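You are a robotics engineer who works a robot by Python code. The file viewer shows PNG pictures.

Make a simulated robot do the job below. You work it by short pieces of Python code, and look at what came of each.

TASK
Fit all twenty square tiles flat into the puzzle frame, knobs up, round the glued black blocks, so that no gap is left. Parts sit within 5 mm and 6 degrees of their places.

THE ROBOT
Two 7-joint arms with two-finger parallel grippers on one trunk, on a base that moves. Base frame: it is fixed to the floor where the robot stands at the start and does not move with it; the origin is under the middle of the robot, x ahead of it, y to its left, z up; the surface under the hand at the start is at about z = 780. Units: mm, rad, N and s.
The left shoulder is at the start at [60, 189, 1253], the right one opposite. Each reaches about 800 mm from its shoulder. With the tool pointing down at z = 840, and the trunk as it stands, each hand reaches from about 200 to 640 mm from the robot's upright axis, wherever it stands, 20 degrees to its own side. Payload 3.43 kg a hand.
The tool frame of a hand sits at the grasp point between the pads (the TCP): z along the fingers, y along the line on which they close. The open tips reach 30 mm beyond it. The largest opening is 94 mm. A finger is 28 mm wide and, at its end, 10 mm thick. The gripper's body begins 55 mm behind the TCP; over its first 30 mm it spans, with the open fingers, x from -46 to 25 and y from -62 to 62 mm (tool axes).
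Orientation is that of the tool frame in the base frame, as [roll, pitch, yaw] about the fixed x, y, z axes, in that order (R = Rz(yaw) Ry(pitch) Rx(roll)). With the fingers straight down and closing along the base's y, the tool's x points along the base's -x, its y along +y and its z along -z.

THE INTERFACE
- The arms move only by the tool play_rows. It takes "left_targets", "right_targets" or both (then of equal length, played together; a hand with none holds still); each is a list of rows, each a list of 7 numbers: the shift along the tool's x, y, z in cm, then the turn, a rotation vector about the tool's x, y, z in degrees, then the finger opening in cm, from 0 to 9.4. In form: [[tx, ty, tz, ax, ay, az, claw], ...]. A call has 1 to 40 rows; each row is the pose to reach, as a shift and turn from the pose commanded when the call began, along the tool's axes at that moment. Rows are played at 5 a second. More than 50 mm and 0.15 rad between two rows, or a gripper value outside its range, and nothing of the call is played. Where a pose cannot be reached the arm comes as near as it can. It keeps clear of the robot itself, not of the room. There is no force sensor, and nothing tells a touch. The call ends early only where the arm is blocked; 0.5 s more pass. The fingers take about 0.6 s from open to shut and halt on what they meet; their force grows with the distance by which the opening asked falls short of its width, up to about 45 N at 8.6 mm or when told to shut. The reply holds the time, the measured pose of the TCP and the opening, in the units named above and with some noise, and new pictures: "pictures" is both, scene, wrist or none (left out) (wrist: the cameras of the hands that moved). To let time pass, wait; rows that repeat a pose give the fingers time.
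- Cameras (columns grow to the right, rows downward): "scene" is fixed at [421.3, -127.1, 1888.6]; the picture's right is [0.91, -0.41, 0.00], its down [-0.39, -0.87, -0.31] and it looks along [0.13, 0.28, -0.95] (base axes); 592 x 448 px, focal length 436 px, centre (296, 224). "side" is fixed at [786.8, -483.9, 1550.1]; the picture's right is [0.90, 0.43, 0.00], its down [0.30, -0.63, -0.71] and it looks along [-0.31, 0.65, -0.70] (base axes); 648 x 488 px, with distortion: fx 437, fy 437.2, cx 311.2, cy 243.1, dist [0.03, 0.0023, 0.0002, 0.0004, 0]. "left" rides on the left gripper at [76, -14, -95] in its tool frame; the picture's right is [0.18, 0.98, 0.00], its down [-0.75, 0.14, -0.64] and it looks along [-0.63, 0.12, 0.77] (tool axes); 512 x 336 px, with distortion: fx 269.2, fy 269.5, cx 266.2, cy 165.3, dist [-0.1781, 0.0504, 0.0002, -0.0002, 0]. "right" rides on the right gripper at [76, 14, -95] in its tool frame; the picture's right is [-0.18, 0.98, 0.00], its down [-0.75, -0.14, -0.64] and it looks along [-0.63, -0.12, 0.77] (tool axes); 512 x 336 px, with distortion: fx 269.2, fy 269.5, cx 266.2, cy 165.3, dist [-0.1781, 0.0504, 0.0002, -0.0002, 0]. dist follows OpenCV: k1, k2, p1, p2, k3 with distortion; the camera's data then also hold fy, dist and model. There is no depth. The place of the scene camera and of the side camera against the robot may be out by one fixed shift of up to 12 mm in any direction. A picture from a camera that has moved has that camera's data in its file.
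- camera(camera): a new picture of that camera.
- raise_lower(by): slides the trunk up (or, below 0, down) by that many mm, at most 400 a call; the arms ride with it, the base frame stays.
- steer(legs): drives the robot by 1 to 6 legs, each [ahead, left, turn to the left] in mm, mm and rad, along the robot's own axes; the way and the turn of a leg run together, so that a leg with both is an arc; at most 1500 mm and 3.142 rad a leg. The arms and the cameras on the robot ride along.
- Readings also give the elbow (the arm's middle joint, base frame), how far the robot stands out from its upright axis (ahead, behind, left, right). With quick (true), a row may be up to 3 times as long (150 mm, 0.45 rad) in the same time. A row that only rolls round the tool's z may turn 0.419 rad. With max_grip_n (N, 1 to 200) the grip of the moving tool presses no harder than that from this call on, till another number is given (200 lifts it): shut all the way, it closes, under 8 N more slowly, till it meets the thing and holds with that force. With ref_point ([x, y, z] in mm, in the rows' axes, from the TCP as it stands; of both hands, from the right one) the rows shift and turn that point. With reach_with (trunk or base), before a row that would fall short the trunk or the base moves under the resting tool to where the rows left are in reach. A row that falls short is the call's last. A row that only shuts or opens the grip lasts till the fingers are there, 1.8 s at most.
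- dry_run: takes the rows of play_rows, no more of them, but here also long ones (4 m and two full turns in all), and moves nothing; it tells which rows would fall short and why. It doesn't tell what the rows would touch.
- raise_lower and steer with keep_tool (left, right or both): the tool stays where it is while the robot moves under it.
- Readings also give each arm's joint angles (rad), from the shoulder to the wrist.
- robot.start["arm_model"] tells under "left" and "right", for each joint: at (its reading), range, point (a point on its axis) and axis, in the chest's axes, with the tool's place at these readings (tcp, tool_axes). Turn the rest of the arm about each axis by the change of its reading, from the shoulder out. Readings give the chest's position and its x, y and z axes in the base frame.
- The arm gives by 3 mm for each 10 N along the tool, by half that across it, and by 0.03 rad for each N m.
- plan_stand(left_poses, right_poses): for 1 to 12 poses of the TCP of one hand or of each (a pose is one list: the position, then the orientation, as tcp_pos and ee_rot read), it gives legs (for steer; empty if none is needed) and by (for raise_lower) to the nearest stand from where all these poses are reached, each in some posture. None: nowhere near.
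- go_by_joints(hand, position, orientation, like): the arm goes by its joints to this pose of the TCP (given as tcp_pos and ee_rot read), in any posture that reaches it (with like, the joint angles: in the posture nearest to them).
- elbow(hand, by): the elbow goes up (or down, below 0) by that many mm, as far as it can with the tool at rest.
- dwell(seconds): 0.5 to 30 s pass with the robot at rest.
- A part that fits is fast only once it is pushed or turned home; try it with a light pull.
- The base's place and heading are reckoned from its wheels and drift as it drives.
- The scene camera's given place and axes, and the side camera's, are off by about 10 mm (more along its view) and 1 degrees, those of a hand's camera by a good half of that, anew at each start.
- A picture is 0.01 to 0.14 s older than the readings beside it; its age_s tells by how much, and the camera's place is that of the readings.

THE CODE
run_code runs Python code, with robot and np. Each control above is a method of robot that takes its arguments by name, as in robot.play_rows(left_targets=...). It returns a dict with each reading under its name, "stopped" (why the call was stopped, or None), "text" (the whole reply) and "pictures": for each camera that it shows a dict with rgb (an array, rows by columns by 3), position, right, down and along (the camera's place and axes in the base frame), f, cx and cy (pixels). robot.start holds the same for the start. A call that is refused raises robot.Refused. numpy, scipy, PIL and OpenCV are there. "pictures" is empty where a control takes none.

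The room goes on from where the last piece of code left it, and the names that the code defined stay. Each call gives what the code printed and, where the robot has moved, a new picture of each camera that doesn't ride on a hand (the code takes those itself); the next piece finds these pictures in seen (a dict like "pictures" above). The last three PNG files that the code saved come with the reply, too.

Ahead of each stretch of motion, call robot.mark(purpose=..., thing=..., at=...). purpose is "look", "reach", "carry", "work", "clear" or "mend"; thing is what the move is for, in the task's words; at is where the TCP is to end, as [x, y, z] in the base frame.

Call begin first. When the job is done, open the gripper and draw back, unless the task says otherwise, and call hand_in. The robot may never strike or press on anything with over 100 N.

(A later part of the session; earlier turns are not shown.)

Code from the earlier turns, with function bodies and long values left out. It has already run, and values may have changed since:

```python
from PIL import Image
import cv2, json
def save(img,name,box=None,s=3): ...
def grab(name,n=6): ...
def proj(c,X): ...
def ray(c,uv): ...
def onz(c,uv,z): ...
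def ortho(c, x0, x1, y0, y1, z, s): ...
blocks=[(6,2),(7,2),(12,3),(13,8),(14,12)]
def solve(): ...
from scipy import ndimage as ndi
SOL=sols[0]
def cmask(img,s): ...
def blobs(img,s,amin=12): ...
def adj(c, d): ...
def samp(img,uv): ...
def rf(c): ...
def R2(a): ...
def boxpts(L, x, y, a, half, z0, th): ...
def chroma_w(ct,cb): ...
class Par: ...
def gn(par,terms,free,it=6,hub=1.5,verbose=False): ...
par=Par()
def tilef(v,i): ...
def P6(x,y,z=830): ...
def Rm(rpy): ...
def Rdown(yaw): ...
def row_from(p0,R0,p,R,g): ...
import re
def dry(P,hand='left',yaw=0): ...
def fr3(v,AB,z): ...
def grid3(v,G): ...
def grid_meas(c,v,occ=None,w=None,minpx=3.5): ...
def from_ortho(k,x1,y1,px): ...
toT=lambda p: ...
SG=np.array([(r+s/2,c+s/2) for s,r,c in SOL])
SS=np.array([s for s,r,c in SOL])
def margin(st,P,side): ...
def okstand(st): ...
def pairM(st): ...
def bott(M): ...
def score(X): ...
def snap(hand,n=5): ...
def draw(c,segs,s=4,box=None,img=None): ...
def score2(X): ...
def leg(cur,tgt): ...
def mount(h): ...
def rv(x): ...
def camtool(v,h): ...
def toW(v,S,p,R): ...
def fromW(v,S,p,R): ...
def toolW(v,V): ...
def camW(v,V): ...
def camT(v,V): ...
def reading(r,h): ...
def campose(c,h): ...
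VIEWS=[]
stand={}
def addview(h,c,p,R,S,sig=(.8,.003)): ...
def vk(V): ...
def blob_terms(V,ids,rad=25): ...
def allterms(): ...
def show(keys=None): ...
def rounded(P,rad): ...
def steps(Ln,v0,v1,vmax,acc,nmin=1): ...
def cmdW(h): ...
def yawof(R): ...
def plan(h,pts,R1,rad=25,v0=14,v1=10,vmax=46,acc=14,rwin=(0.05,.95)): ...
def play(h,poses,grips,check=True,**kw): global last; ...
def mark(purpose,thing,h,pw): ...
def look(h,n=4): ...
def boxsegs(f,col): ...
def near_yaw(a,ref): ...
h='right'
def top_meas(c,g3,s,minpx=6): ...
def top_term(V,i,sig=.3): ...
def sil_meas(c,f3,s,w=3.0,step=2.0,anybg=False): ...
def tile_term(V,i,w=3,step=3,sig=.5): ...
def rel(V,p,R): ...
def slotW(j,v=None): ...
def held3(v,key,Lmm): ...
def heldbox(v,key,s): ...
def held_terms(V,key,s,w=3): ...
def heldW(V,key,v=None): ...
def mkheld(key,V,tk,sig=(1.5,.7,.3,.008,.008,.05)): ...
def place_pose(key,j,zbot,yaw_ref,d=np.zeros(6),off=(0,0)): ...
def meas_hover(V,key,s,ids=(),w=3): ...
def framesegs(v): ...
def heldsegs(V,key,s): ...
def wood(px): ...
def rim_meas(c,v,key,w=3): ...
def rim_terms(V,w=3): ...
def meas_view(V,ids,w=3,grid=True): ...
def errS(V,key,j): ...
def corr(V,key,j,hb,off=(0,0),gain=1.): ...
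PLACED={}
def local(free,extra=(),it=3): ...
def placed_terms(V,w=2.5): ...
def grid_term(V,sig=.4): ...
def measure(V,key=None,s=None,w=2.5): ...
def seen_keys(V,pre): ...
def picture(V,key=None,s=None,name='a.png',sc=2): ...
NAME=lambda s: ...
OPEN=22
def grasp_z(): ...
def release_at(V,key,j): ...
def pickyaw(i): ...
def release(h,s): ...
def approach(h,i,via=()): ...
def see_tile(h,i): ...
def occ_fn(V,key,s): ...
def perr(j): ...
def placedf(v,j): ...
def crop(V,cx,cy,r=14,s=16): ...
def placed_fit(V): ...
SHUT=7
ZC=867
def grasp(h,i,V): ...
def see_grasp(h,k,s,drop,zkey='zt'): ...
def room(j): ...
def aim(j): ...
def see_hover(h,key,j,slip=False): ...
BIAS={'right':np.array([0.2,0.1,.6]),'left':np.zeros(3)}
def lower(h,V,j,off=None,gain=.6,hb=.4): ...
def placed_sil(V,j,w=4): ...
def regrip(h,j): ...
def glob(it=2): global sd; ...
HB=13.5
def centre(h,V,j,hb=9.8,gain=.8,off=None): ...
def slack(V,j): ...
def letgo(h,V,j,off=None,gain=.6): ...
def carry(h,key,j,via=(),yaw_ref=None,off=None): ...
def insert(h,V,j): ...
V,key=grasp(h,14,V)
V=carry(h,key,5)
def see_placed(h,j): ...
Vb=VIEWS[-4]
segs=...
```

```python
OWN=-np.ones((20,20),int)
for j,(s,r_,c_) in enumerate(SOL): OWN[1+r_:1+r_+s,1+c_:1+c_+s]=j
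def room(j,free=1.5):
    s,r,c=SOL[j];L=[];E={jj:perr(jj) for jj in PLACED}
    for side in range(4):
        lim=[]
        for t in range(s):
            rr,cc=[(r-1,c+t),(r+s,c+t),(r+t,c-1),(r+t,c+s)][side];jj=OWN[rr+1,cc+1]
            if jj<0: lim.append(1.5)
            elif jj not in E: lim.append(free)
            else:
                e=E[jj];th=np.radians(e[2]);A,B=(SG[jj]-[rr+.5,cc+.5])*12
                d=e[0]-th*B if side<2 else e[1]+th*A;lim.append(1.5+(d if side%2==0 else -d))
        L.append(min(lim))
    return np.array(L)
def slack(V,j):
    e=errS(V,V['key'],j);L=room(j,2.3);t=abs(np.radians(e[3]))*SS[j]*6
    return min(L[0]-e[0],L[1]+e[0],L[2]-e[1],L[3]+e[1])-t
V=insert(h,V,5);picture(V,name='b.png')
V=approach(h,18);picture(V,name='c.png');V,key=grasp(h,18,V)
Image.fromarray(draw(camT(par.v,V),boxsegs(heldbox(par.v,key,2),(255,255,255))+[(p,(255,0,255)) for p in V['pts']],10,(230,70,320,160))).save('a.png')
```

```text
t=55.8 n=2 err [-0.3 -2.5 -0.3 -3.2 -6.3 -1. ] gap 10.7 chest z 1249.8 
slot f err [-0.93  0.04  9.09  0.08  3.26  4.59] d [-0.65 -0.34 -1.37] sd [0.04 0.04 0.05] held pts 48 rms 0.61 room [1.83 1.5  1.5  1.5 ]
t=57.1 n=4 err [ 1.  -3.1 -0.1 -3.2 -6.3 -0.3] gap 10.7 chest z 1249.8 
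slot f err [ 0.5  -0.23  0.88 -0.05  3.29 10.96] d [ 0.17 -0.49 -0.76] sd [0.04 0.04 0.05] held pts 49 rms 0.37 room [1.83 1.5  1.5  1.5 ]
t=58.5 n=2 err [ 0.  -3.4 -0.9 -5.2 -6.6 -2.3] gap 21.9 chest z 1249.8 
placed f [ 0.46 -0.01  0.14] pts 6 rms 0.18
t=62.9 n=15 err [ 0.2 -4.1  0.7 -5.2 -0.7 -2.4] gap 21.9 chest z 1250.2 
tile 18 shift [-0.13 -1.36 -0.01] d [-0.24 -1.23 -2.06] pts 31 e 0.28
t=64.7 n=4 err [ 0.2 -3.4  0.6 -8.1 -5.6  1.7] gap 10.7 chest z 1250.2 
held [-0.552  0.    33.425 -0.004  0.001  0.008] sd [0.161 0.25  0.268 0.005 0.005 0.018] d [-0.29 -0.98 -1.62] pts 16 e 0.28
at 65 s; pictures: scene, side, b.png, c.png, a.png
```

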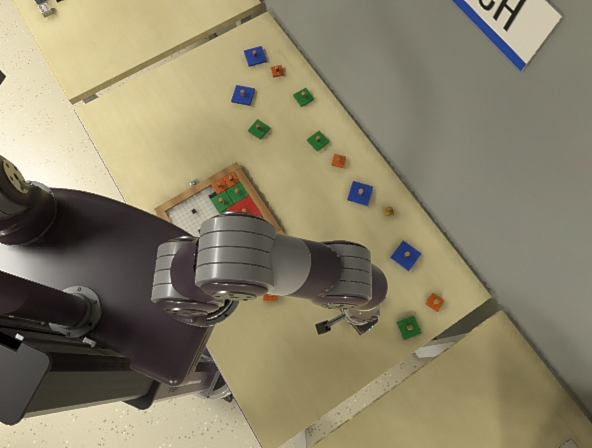

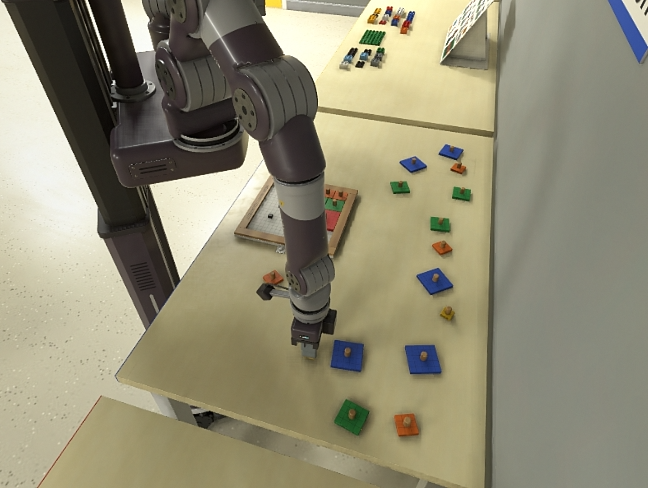

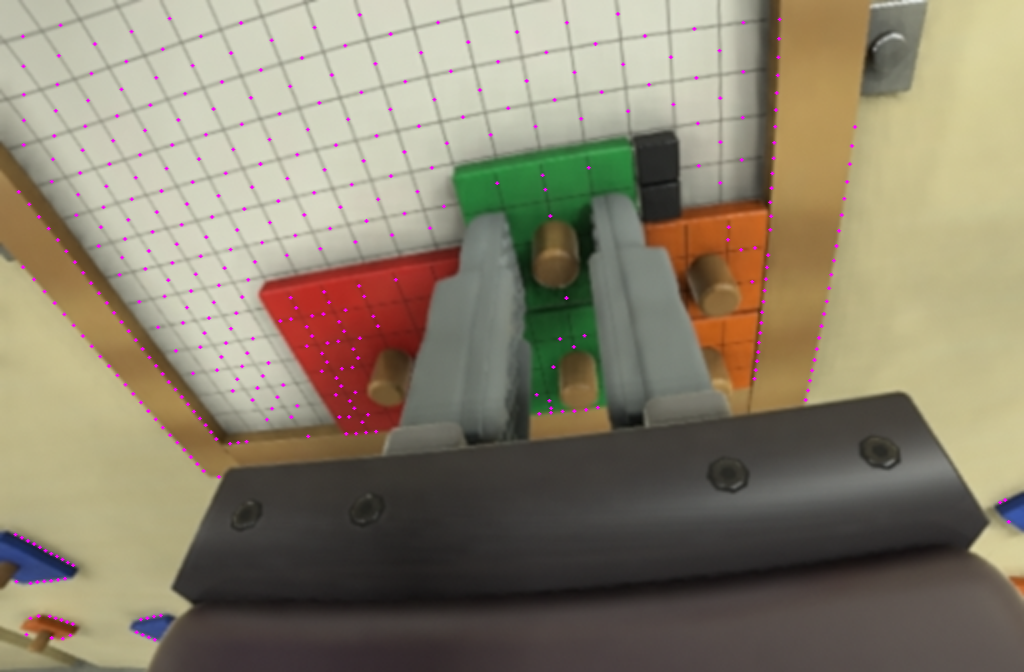

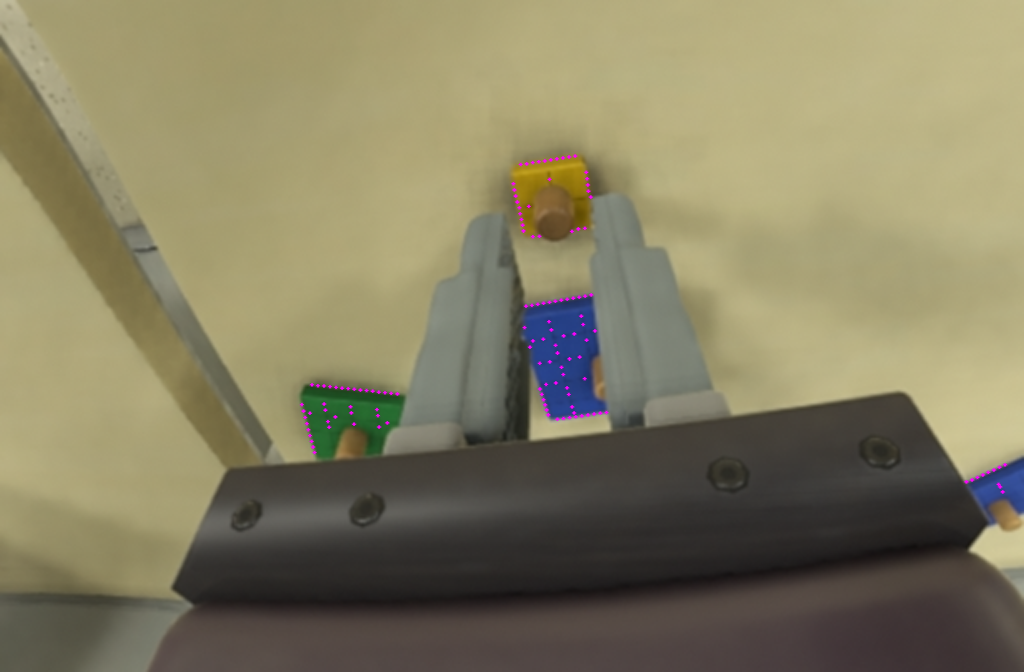

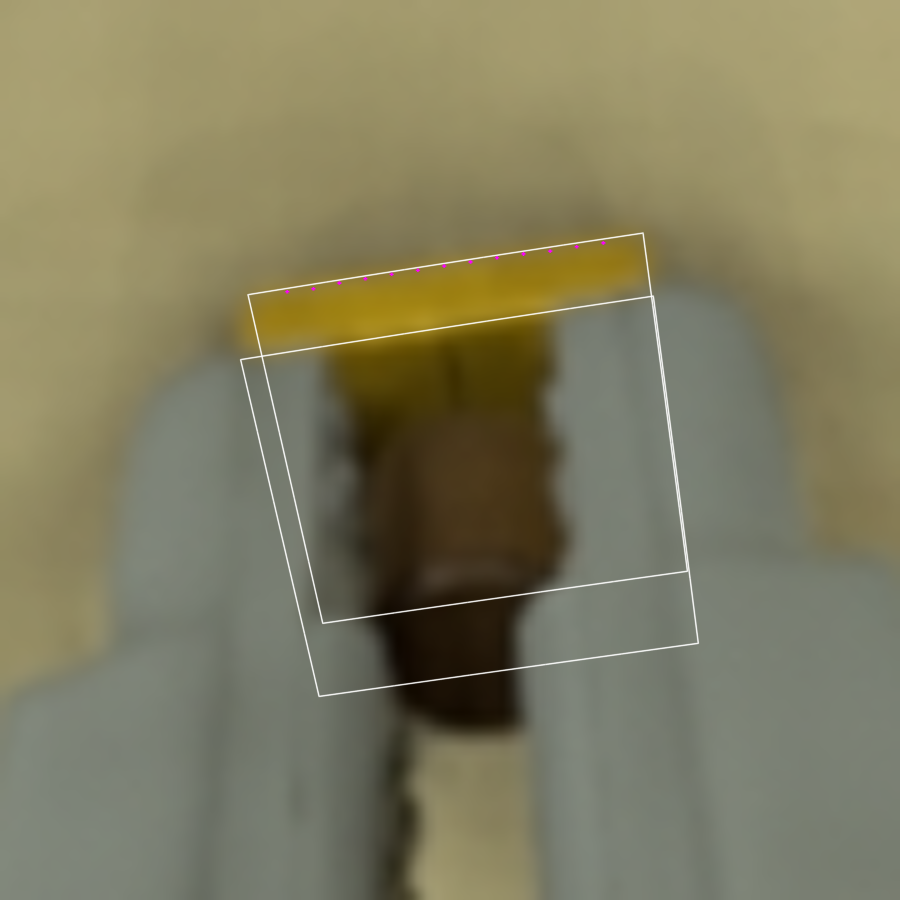

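```python
def zoom(V,key,s,name='a.png'):
    p,R=toolW(par.v,V);segs=[(p_,(255,0,255)) for p_ in V['pts']]+(heldsegs(V,key,s) if key else [])
    Image.fromarray(draw(camW(par.v,V),segs,4,(130,0,430,230))).save(name)
V=carry(h,key,7,via=[(530,170)]);zoom(V,key,2,'b.png')
V=insert(h,V,7);zoom(V,None,2)
```

```text
Traceback (most recent call last):
  File "code42", line 5, in <module>
    V=carry(h,key,7,via=[(530,170)]);zoom(V,key,2,'b.png')
  File "code38", line 18, in carry
    P=plan(h,pts,R,rad=[(24,45)]+[80]*len(via)+[(45,12)],v0=12,v1=9,acc=12,rwin=(.15,.88))
  File "code17", line 22, in plan
    pw,Rw=cmdW(h);C=rounded([pw]+list(pts),rad);s=np.r_[0,np.cumsum(np.linalg.norm(np.diff(C,axis=0),axis=1))];Ln=max(s[-1],1e-6)
                    ~~~~~~~^^^^^^^^^^^^^^^^^^^^
  File "code17", line 7, in rounded
    r=rad[i-1] if np.ndim(rad) else rad
                  ~~~~~~~^^^^^
ValueError: setting an array element with a sequence. The requested array has an inhomogeneous shape after 1 dimensions. The detected shape was (3,) + inhomogeneous part.
at 65 s; pictures: none, as the robot has not moved
```

```python
_rounded=rounded
def rounded(P,rad):
    if isinstance(rad,list): rad=[r if isinstance(r,tuple) else (r,r) for r in rad]
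    return _rounded(P,rad)
V=carry(h,key,7,via=[(530,170)]);zoom(V,key,2,'b.png')
V=insert(h,V,7);zoom(V,None,2)
```

```text
t=68.8 n=18 err [-0.6 -1.1 -0.7 -7.3 -6.  -1.9] gap 10.7 chest z 1250.0 
slot h err [ 0.4   2.54 13.41  0.57 -0.73  2.35] d [-0.22  1.79 -1.59] sd [0.05 0.04 0.07] held pts 13 rms 0.35 room [1.4 1.5 1.5 1.5]
t=70.3 n=2 err [-0.5 -3.5 -1.2 -2.7 -9.2 -2.5] gap 10.7 chest z 1250.0 
slot h err [ 0.22 -1.53  8.24 -0.   -4.39 -3.84] d [ 0.11 -0.27 -2.96] sd [0.05 0.04 0.07] held pts 13 rms 0.26 room [1.4 1.5 1.5 1.5]
t=70.9 n=2 err [ 0.7 -3.2 -1.4 -2.7 -9.2 -2.5] gap 10.7 chest z 1250.0 
slot h err [ 0.05 -0.97 10.33 -0.02 -4.39 -4.57] d [ 0.28 -1.02 -2.23] sd [0.05 0.04 0.07] held pts 13 rms 0.25 room [1.4 1.5 1.5 1.5]
t=72.2 n=4 err [ 0.2 -2.6 -1.6 -2.7 -9.2 -2.7] gap 10.7 chest z 1250.0 
slot h err [-1.34  0.42  0.54 -0.43 -4.19 -5.35] d [-1.03 -0.3  -1.81] sd [0.05 0.04 0.07] held pts 13 rms 0.25 room [1.4 1.5 1.5 1.5]
t=72.9 n=1 err [-1.8 -4.  -0.6 -3.6 -9.4  1.3] gap 10.7 chest z 1250.0 
slot h err [ 0.31  0.25  1.01  0.41 -3.96 -2.89] d [-0.73 -0.03 -1.5 ] sd [0.05 0.04 0.07] held pts 13 rms 0.15 room [1.4 1.5 1.5 1.5]
t=73.6 n=2 err [-1.6 -3.6  0.1 -2.9 -8.2 -4.4] gap 21.8 chest z 1250.0 
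placed h [ 0.35 -0.36  0.58] pts 0 rms None
at 74 s; pictures: scene, side, b.png, a.png
```

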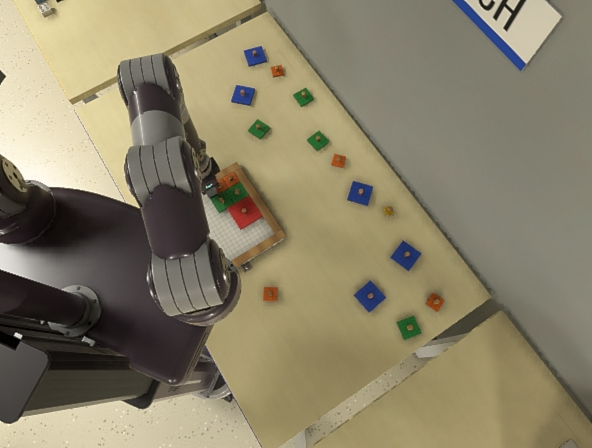

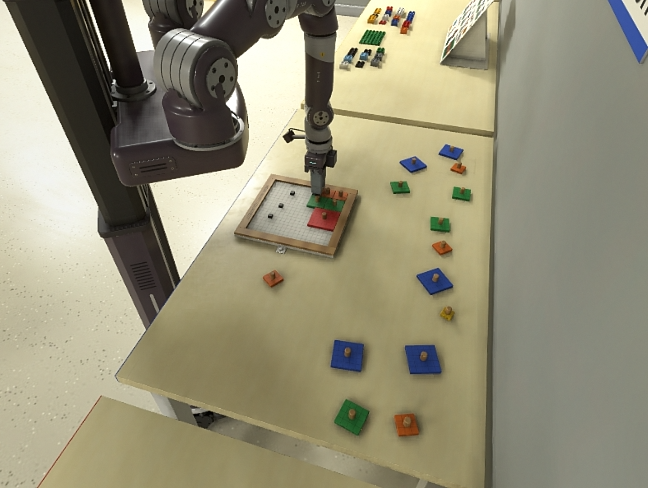

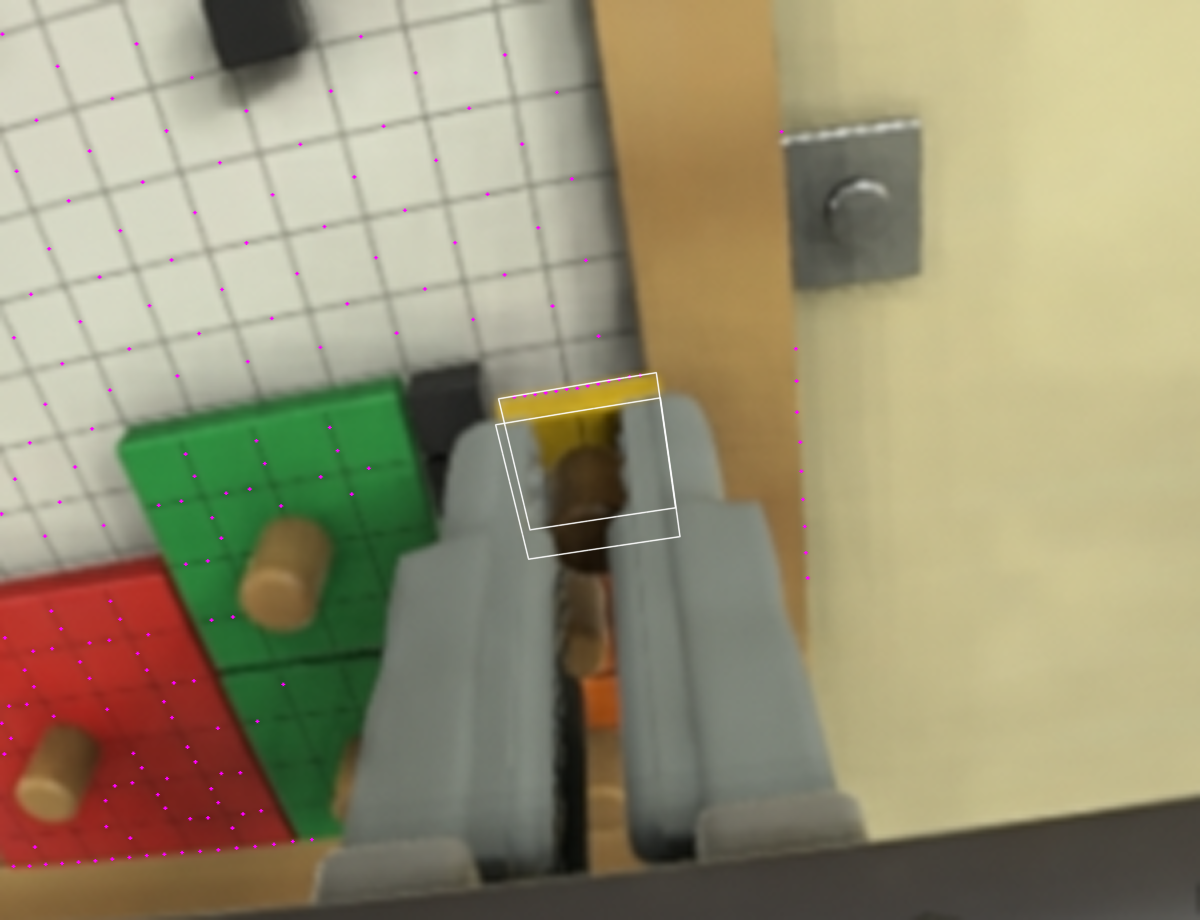

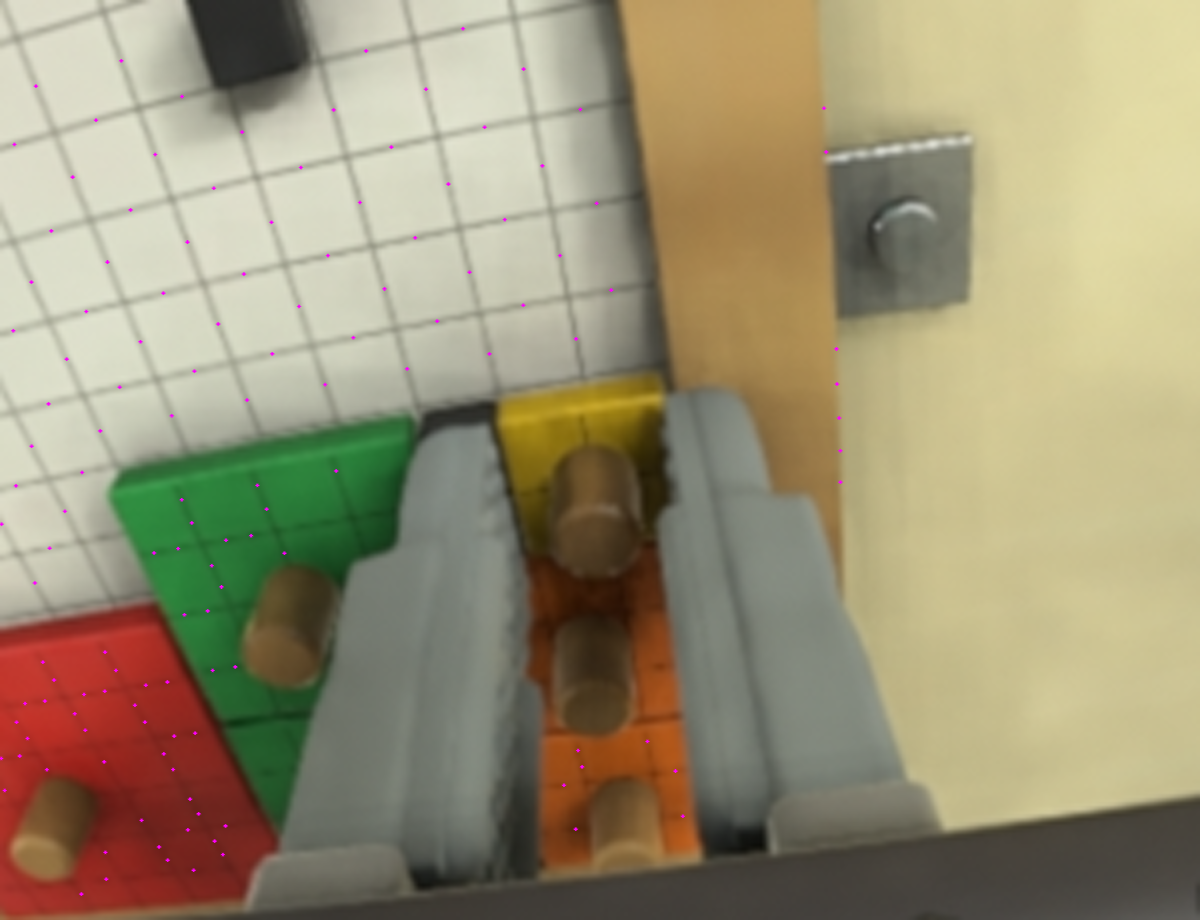

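```python
FV=[W_ for W_ in VIEWS if 'key' in W_]
def dmean(h,n=10):
    L=[par.v[W_['k']][:3] for W_ in VIEWS if 'key' in W_ and W_['S']==stand[h]][-n:]
    return np.sum(L,0)/(len(L)+.5) if L else np.zeros(3)
def corr2(V,j,hb,rho,off=None):
    key=V['key'];h=V['h'];off=aim(j) if off is None else off;e=errS(V,key,j);pw,Rw=cmdW(h);a=par.v['fr'][2]
    d=np.r_[R2(a)@(np.array(off)-e[:2]),hb-e[2]];dev=par.v[V['k']][:3]-dmean(h);d[:2]+=(1-rho)*dev[:2]
    return pw+d,Rdown(yawof(Rw)-np.radians(e[3])*.6)
def insert(h,V,j,off=None):
    first=True
    for it in range(3):
        e=errS(V,V['key'],j);o=aim(j) if off is None else off
        if np.abs(e[:2]-o).max()<1.25 and abs(e[3])<1.0: break
        p,R=corr2(V,j,10.2,.5 if first else .7,off);pw,_=cmdW(h);first=False
        play(h,[((p+pw)/2,R),(p,R)],SHUT,check=False);V=see_hover(h,V['key'],j)
    else:
        if slack(V,j)<.2: raise RuntimeError('cannot centre')
    p,R=corr2(V,j,0.,.55 if first else .7,off);pw,_=cmdW(h);dz=pw[2]-p[2]
    play(h,[(p+[0,0,dz*f],R) for f in(.85,.55,.25,0)],SHUT,check=False);V=see_hover(h,V['key'],j,slip=True);e=errS(V,V['key'],j)
    if e[2]>2.6 or np.abs(e[4:]).max()>30: picture(V,V['key'],SS[j]);raise RuntimeError('not down')
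    o=aim(j) if off is None else off
    if np.abs(e[:2]-o).max()>1.0:
        p,R=corr(V,V['key'],j,min(e[2],.6),o,.7);play(h,[(p,R)],SHUT,check=False);V=see_hover(h,V['key'],j,slip=True)
    return letgo(h,V,j,off)
def snap(hand,n=4):
    L=[];robot.camera(camera=hand);rr=[]
    for i in range(n):
        r=robot.camera(camera=hand);p=r['pictures'][hand];L.append(p['rgb'].astype(np.float32));rr.append(r)
    (dx,dy),_=cv2.phaseCorrelate(L[0][:110].mean(2),L[-1][:110].mean(2))
    if np.hypot(dx,dy)>.25: print('picture drift',round(dx,2),round(dy,2))
    c=dict(p);c['rf']=np.mean(L,0);c['rgb']=np.clip(c['rf']+.5,0,255).astype(np.uint8);return c,rr
def cycle(h,i,j,via_in=(),via_out=()):
    global V,key
    V=approach(h,i,via_in);V,key=grasp(h,i,V);BIAS[h]=dmean(h)
    V=carry(h,key,j,via_out);zoom(V,key,SS[j],'b.png');V=insert(h,V,j);picture(V)
cycle(h,10,8)
```

```text
t=78.3 n=15 err [ 1.5 -3.7  1.9 -3.7 -4.3  2. ] gap 21.8 chest z 1251.4 
tile 10 shift [ 0.12  0.12 -0.  ] d [ 0.41 -1.4   0.11] pts 30 e 0.27
t=80.2 n=4 err [ 0.1 -2.9  1.7 -6.4 -0.9  1.3] gap 10.6 chest z 1251.4 
held [-0.761  0.    33.345 -0.002  0.    -0.005] sd [0.132 0.25  0.169 0.005 0.005 0.018] d [-0.39 -0.21  0.47] pts 16 e 0.62
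t=84.7 n=17 err [ 0.5 -1.7 -0.4 -1.9 -7.1  1.6] gap 10.6 chest z 1250.6 
slot i err [ 0.86  0.22 14.15  0.42 -3.33 -1.38] d [ 0.19  0.1  -1.08] sd [0.04 0.04 0.04] held pts 13 rms 0.24 room [2.25 1.5  1.47 1.5 ]
t=85.8 n=4 err [-0.5 -3.4  0.3 -5.1 -7.6 -2.1] gap 10.6 chest z 1250.7 
slot i err [-0.91 -1.33 -0.5  -0.12 -2.74  0.82] d [-0.53 -1.33 -1.34] sd [0.03 0.04 0.04] held pts 13 rms 0.24 room [2.25 1.5  1.47 1.5 ]
t=86.3 n=1 err [ 0.4 -3.8 -0.5 -5.1 -7.6 -1.6] gap 10.6 chest z 1250.6 
slot i err [ 0.77 -0.28 -0.1  -0.15 -2.99  0.61] d [-0.39 -1.18 -1.24] sd [0.03 0.04 0.04] held pts 13 rms 0.16 room [2.25 1.5  1.47 1.5 ]
t=86.9 n=1 err [ 1.7 -2.7 -0.7 -5.2 -6.6 -4.6] gap 21.6 chest z 1250.6 
placed i [ 0.8  -0.05 -0.22] pts 2 rms 0.13
at 87 s; pictures: scene, side, b.png, a.png
```

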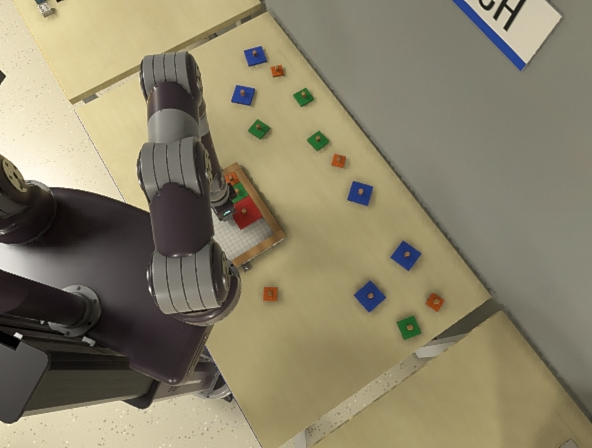

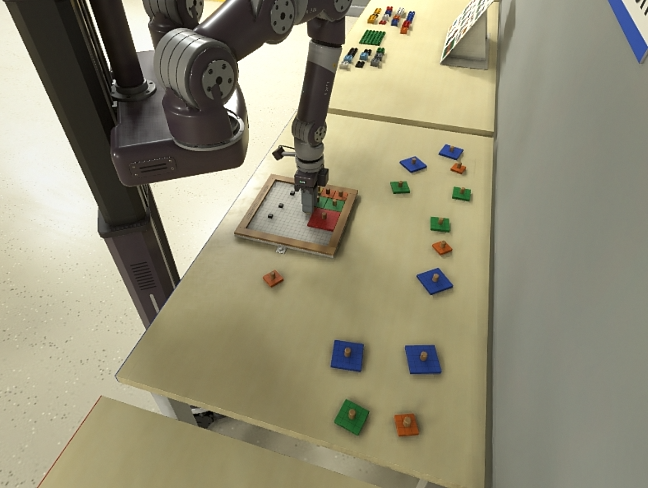

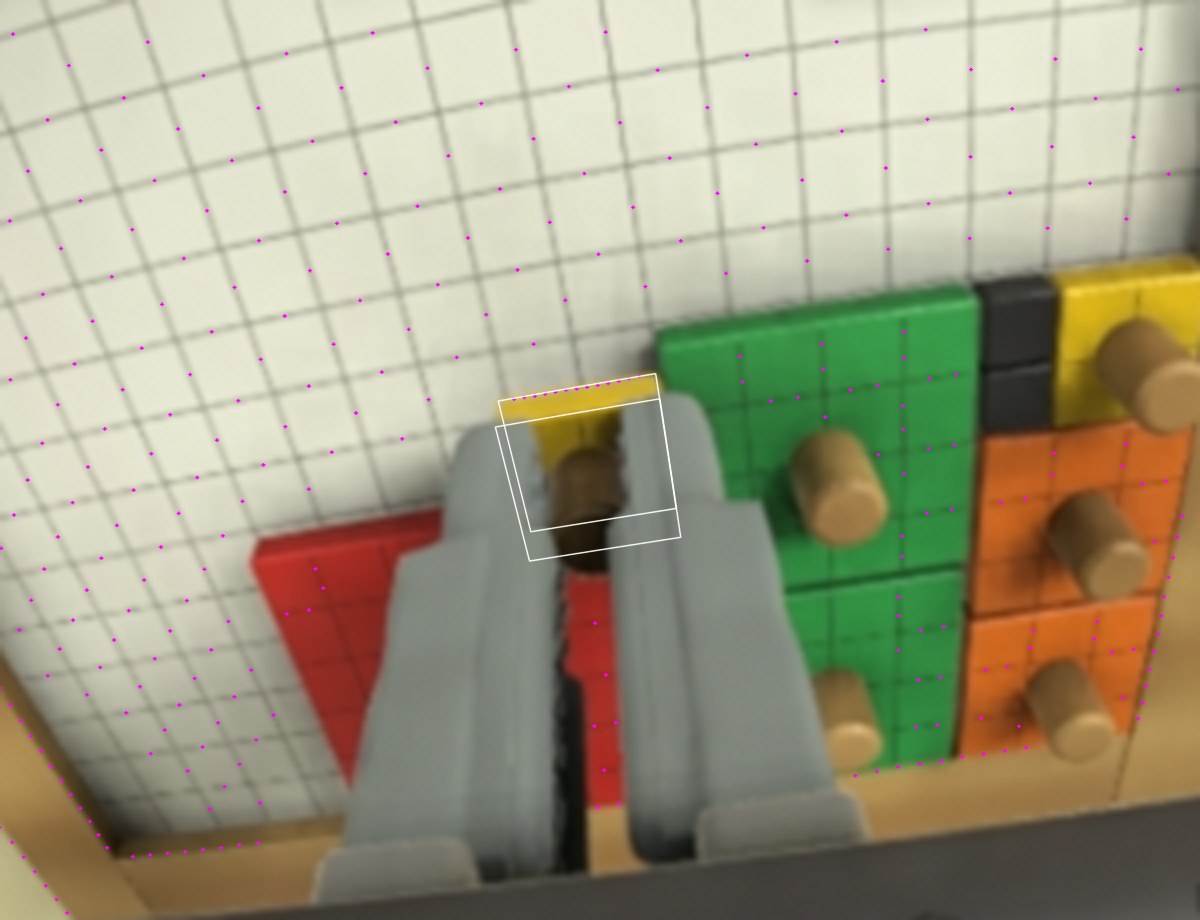

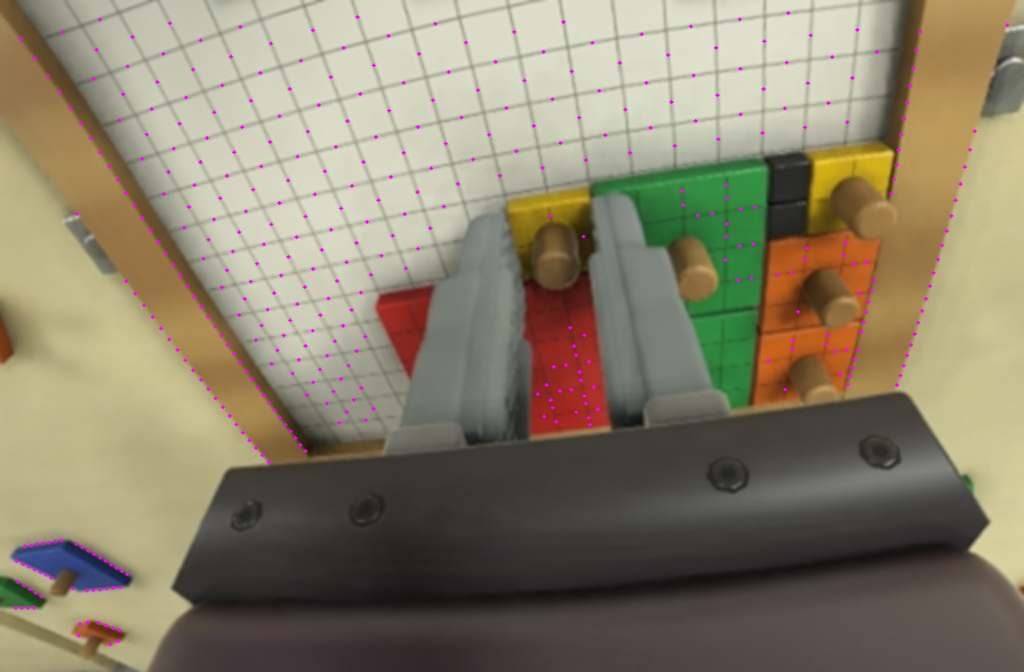

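```python
import inspect
def see_hover(h,key,j,slip=False):
    V=look(h);s=SS[j];par.v[V['k']][:3]=dmean(h)
    for w in(4,2.5,2.5):
        measure(V,key,s,w)
        if slip: V['terms']=[t for t in V['terms'] if not(key in t[0] and 'gap' in t[0])]
        sd,e,n=local([V['k']]+([] if slip else [key])+seen_keys(V,r'p\d'),it=2)
    hr=np.concatenate([t[1](par.v) for t in V['terms'] if key in t[0]]+[np.zeros(0)])
    V['key']=key
    print('slot',chr(97+j),'err',errS(V,key,j).round(2),'d',par.v[V['k']][:3].round(2),'sd',sd[V['k']][:3].round(2),'held',len(hr),np.sqrt(np.mean(hr**2)).round(2) if len(hr) else None,'room',room(j,3).round(2))
    return V
def insert(h,V,j):
    L=room(j,3.);ent=np.clip([(L[0]-L[1])/2,(L[2]-L[3])/2],-1,1);half=min(L[0]+L[1],L[2]+L[3])/2;rho=.3
    def sl(V):
        e=errS(V,V['key'],j);L=room(j,3.);return min(L[0]-e[0],L[1]+e[0],L[2]-e[1],L[3]+e[1])-abs(np.radians(e[3]))*SS[j]*6
    if half<2.0 or np.abs(errS(V,V['key'],j)[:2]-ent).max()>2.5:
        for it in range(4):
            p,R=corr2(V,j,9.7,rho,ent);pw,_=cmdW(h);rho=.85
            play(h,[((p+pw)/2,R),(p,R)],SHUT,check=False);V=see_hover(h,V['key'],j)
            if sl(V)>min(.65,half-.55): break
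        else: raise RuntimeError('cannot centre')
        rho=.7
    pe,R=corr2(V,j,0.,rho,ent);pf,_=corr2(V,j,0.,rho);pw,Rw=cmdW(h);dz=pw[2]-pe[2]
    if rho>.5 and sl(V)>.85: pe[:2]=pw[:2];R=Rw
    play(h,[(pe+[0,0,dz*.82],R),(pe+[0,0,dz*.5],R),((pe+pf)/2+[0,0,dz*.2],R),(pf,R)],SHUT,check=False)
    V=see_hover(h,V['key'],j,slip=True);e=errS(V,V['key'],j)
    if e[2]>2.6 or np.abs(e[4:]).max()>30: picture(V,V['key'],SS[j]);raise RuntimeError('not down')
    if np.abs(e[:2]-aim(j)).max()>1.1:
        p,R=corr(V,V['key'],j,min(e[2],.6),aim(j),.7);play(h,[(p,R)],SHUT,check=False);V=see_hover(h,V['key'],j,slip=True)
    return letgo(h,V,j)
def top_meas(c,g3,s,minpx=6):
    img=rf(c);H,W=img.shape[:2];G=[];T=[]
    for i in range(1,s):
        for j in range(s):
            for o in((.33,.67) if s>3 else (.25,.42,.58,.75)):
                G.append((i-s/2,j+o-s/2));T.append((0,1));G.append((j+o-s/2,i-s/2));T.append((1,0))
    G=np.array(G,float);T=np.array(T,float);X=g3(G);rr=X-c['position'];dz=rr@c['along']
    k=(dz>20)&(np.hypot(rr@c['right'],rr@c['down'])<1.45*dz)&(np.linalg.norm(G,axis=1)>.57);G=G[k];T=T[k]
    if len(G)<2: return None
    p=proj(c,g3(G));tg=proj(c,g3(G+.01*T))-p;tl=np.linalg.norm(tg,axis=1)*100;tg/=np.linalg.norm(tg,axis=1)[:,None]
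    n=np.c_[tg[:,1],-tg[:,0]];sp=np.abs(((proj(c,g3(G+.01*T[:,::-1]))-p)*n).sum(1))*100
    k=(sp>minpx)&(p[:,0]>6)&(p[:,0]<W-7)&(p[:,1]>6)&(p[:,1]<H-7)
    G,T,p,tg,tl,n,sp=[a[k] for a in(G,T,p,tg,tl,n,sp)]
    if len(G)<2: return None
    ts=np.linspace(-.3,.3,37);aw=.14 if s>3 else .08
    prof=np.mean([samp(img,p[:,None]+ts[None,:,None]*(n*sp[:,None])[:,None]+k*(tg*tl[:,None])[:,None]) for k in np.linspace(-aw,aw,5)],0)
    cm=cmask(np.clip(prof,0,255).astype(np.uint8),s)[:,3:-3].all(1)
    g=prof@np.array([.3,.55,.15]);gs=ndi.gaussian_filter1d(g,1.5,axis=1);d2=ndi.gaussian_filter1d(g,3.,axis=1,order=2,mode='nearest')
    i0=8+np.argmax(d2[:,8:-8],1);ar=np.arange(len(G))
    y0,y1,y2=d2[ar,i0-1],d2[ar,i0],d2[ar,i0+1];fr=.5*(y0-y2)/(y0-2*y1+y2-1e-9)
    a_,b_=gs[ar,np.maximum(i0-8,0)],gs[ar,np.minimum(i0+8,36)];dep=np.minimum(a_,b_)-gs[ar,i0]
    ok=cm&(i0>8)&(i0<28)&(dep>1.2)&(np.abs(a_-b_)<1.5*dep+1)
    off=(ts[i0]+fr/60)*sp
    if ok.sum()<1: return None
    return dict(G=G[ok],n=n[ok],m=(p+off[:,None]*n)[ok])
cycle(h,19,10,via_in=[(560,120)],via_out=[(540,160)]);print({chr(97+j):perr(j).tolist() for j in PLACED})
```

```text
t=91.4 n=17 err [ 0.4 -3.1  1.7 -3.5 -6.3  3.3] gap 21.6 chest z 1251.1 
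tile 19 shift [-0.02  0.26 -0.  ] d [-0.86 -1.78 -1.46] pts 83 e 0.26
t=93.2 n=4 err [-0.4 -3.8  2.2 -2.2 -2.3 -1.3] gap 10.4 chest z 1251.1 
held [-0.945 -0.005 33.423 -0.002  0.003 -0.006] sd [0.099 0.061 0.191 0.004 0.004 0.004] d [-1.12 -1.32 -1.03] pts 80 e 0.39
t=98.3 n=21 err [-0.1 -3.3 -1.1 -5.7 -3.7 -0.8] gap 10.4 chest z 1251.0 
slot k err [-0.34  0.66 12.95  0.04  0.06 -0.14] d [-0.8   0.43 -2.03] sd [0.05 0.04 0.07] held 47 0.43 room [1.3 1.5 1.5 3. ]
t=99.1 n=2 err [ 1.2 -1.9 -1.8 -5.7 -3.7 -0.3] gap 10.4 chest z 1251.0 
slot k err [ 0.21 -0.8  10.47  0.05  0.53 -2.24] d [-0.15 -0.04 -1.23] sd [0.05 0.04 0.07] held 45 0.3 room [1.3 1.5 1.5 3. ]
t=100.1 n=4 err [-0.5 -3.7  0.3 -5.7 -3.7 -0.3] gap 10.4 chest z 1251.0 
slot k err [-0.13 -1.01  0.84  0.03  0.52 -1.08] d [-0.08 -1.05 -0.38] sd [0.05 0.04 0.07] held 7 0.35 room [1.3 1.5 1.5 3. ]
t=100.8 n=2 err [ 0.6 -3.  -0.7 -7.  -7.9 -2.3] gap 21.7 chest z 1250.9 
placed k [-0.09 -1.07 -0.08] pts 7 rms 0.2
{'b': [0.37, -0.4, -0.15], 'c': [0.75, -0.82, 0.0], 'a': [0.23, 0.1, -0.31], 'e': [-0.12, 0.33, -0.26], 'f': [-0.19, -0.02, 0.04], 'h': [0.35, -0.36, 0.58], 'i': [0.79, 0.02, -0.27], 'k': [-0.09, -1.07, -0.08]}
at 101 s; pictures: scene, side, b.png, a.png
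```

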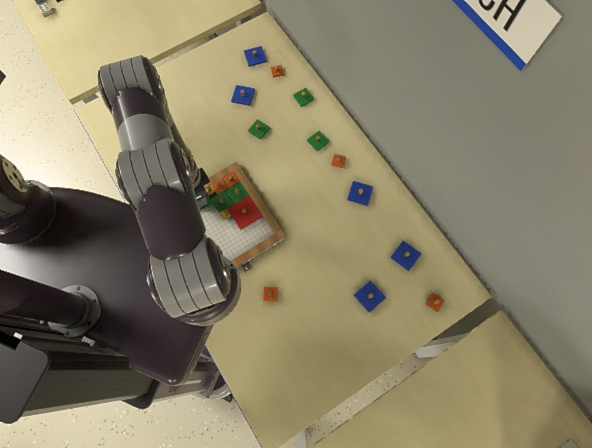

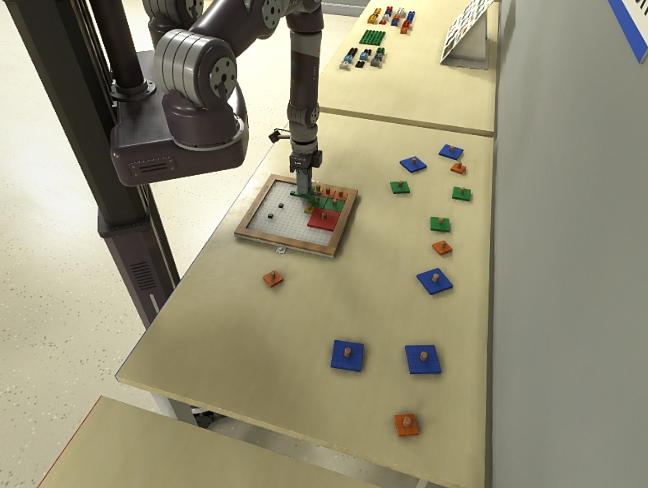

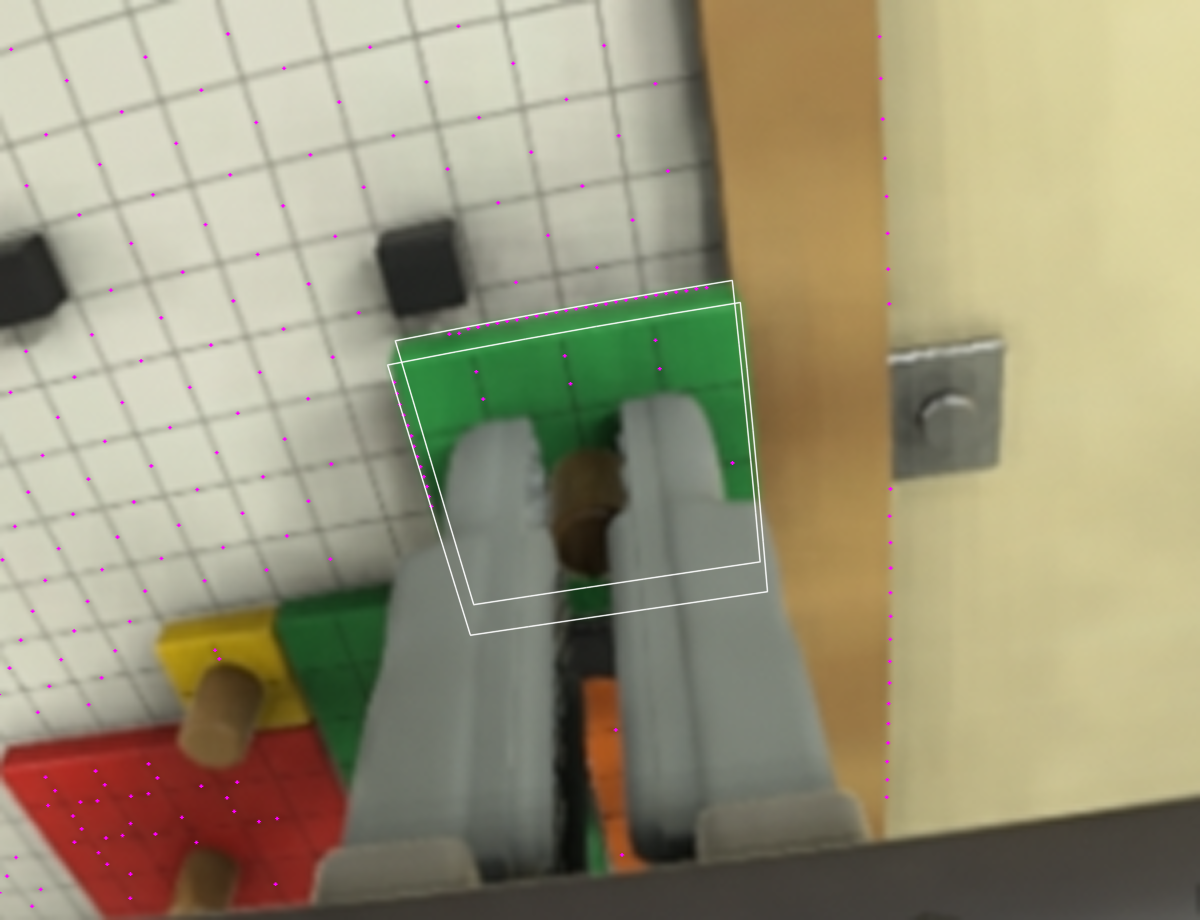

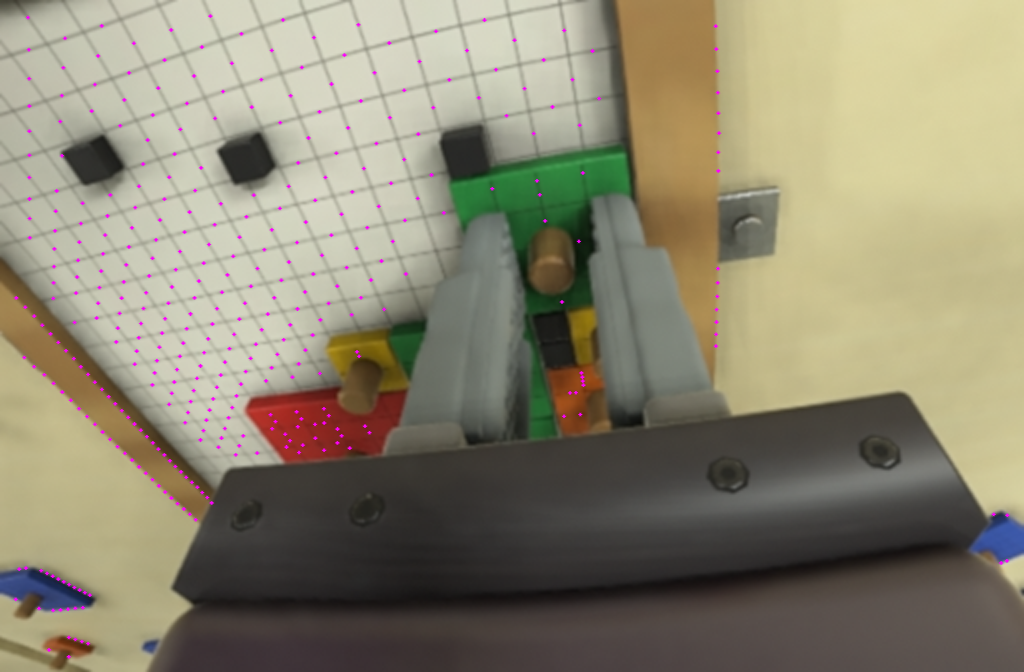

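```python
def aim(j):
    L=room(j);return np.clip([(L[0]-L[1])/2,(L[2]-L[3])/2],-.8,.8)*.5
def insert(h,V,j):
    L=room(j,3.4);ent=np.clip([(L[0]-L[1])/2,(L[2]-L[3])/2],-1.3,1.3);half=min(L[0]+L[1],L[2]+L[3])/2;rho=.3
    def sl(V):
        e=errS(V,V['key'],j);L=room(j,3.4);return min(L[0]-e[0],L[1]+e[0],L[2]-e[1],L[3]+e[1])-abs(np.radians(e[3]))*SS[j]*6
    if half<2.0 or np.abs(errS(V,V['key'],j)[:2]-ent).max()>2.5:
        for it in range(4):
            p,R=corr2(V,j,9.7,rho,ent);pw,_=cmdW(h);rho=.85
            play(h,[((p+pw)/2,R),(p,R)],SHUT,check=False);V=see_hover(h,V['key'],j)
            if sl(V)>min(.65,half-.55): break
        else: raise RuntimeError('cannot centre')
        rho=.7
    pe,R=corr2(V,j,0.,rho,ent);pf,_=corr2(V,j,0.,rho);pw,Rw=cmdW(h);dz=pw[2]-pe[2]
    if rho>.5 and sl(V)>.85: pe[:2]=pw[:2];R=Rw
    play(h,[(pe+[0,0,dz*.82],R),(pe+[0,0,dz*.5],R),(pe*.3+pf*.7+[0,0,dz*.2],R),(pf,R)],SHUT,check=False)
    V=see_hover(h,V['key'],j,slip=True);e=errS(V,V['key'],j)
    if e[2]>2.6 or np.abs(e[4:]).max()>30: picture(V,V['key'],SS[j]);raise RuntimeError('not down')
    if np.abs(e[:2]-aim(j)).max()>.85:
        p,R=corr(V,V['key'],j,min(e[2],.6),aim(j),1.);play(h,[(p,R)],SHUT,check=False);V=see_hover(h,V['key'],j,slip=True)
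    return letgo(h,V,j)
def ent_of(j):
    L=room(j,3.4);return np.clip([(L[0]-L[1])/2,(L[2]-L[3])/2],-1.3,1.3)
def refresh():
    """placed tiles may get nudged: give each a new unknown, tied loosely to its last pose"""
    for j in list(PLACED):
        k=f'p{len(par.v)}';par.add(k,par.v[PLACED[j]].copy(),[.25,.25,.005]);PLACED[j]=k
def report(): print({chr(97+j):perr(j).tolist() for j in sorted(PLACED)})
def cycle(h,i,j,via_in=(),via_out=()):
    global V,key
    V=approach(h,i,via_in);V,key=grasp(h,i,V);BIAS[h]=dmean(h);refresh()
    V=carry(h,key,j,via_out,off=ent_of(j));zoom(V,key,SS[j],'b.png');V=insert(h,V,j);picture(V);report()
cycle(h,9,11)
```

```text
t=104.6 n=14 err [ 1.8 -5.3  1.7 -5.4 -2.2  0.6] gap 21.7 chest z 1251.8 
tile 9 shift [-0.22  0.45 -0.  ] d [ 0.57 -3.36  0.08] pts 112 e 0.35
t=106.3 n=4 err [ 1.8 -4.7  2.5  2.6 -2.2  3.2] gap 10.8 chest z 1251.8 
held [-0.379  0.021 33.018 -0.     0.004  0.004] sd [0.077 0.039 0.158 0.004 0.004 0.002] d [ 0.49 -2.49  0.04] pts 125 e 0.24
t=110.5 n=16 err [ 0.4 -4.3 -0.3 -0.8 -6.9  1.9] gap 10.8 chest z 1250.6 
slot l err [-0.8  -1.45 13.41  0.12  1.01  1.93] d [-1.12 -0.66 -1.6 ] sd [0.04 0.04 0.05] held 77 0.41 room [1.31 1.5  0.24 3.  ]
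t=111.4 n=2 err [-0.4 -3.9 -0.8 -0.8 -6.9  5.2] gap 10.8 chest z 1250.6 
slot l err [-0.22 -1.37  9.39  0.12  1.3   1.82] d [-0.75 -0.61 -1.93] sd [0.04 0.04 0.04] held 78 0.26 room [1.31 1.5  0.22 3.  ]
t=112.6 n=4 err [ 1.9 -3.7 -0.8 -4.4 -5.5  2.1] gap 10.8 chest z 1250.6 
slot l err [ 0.63 -1.1   0.27  0.13  1.78  1.74] d [ 0.12 -1.24 -1.66] sd [0.03 0.03 0.04] held 23 0.37 room [1.31 1.5  0.22 3.  ]
t=113.2 n=2 err [ 1.5 -3.3 -0.9 -6.7 -3.9  2.1] gap 21.7 chest z 1250.5 
placed l [ 0.97 -1.14  0.15] pts 22 rms 0.16
{'a': [0.23, 0.02, -0.29], 'b': [0.37, -0.4, -0.15], 'c': [0.64, -0.81, -0.12], 'e': [-0.26, 0.29, -0.34], 'f': [-0.04, -0.01, 0.1], 'h': [0.28, -0.54, 0.63], 'i': [0.75, 0.02, -0.26], 'k': [-0.09, -1.19, -0.28], 'l': [0.97, -1.14, 0.15]}
at 113 s; pictures: scene, side, b.png, a.png
```

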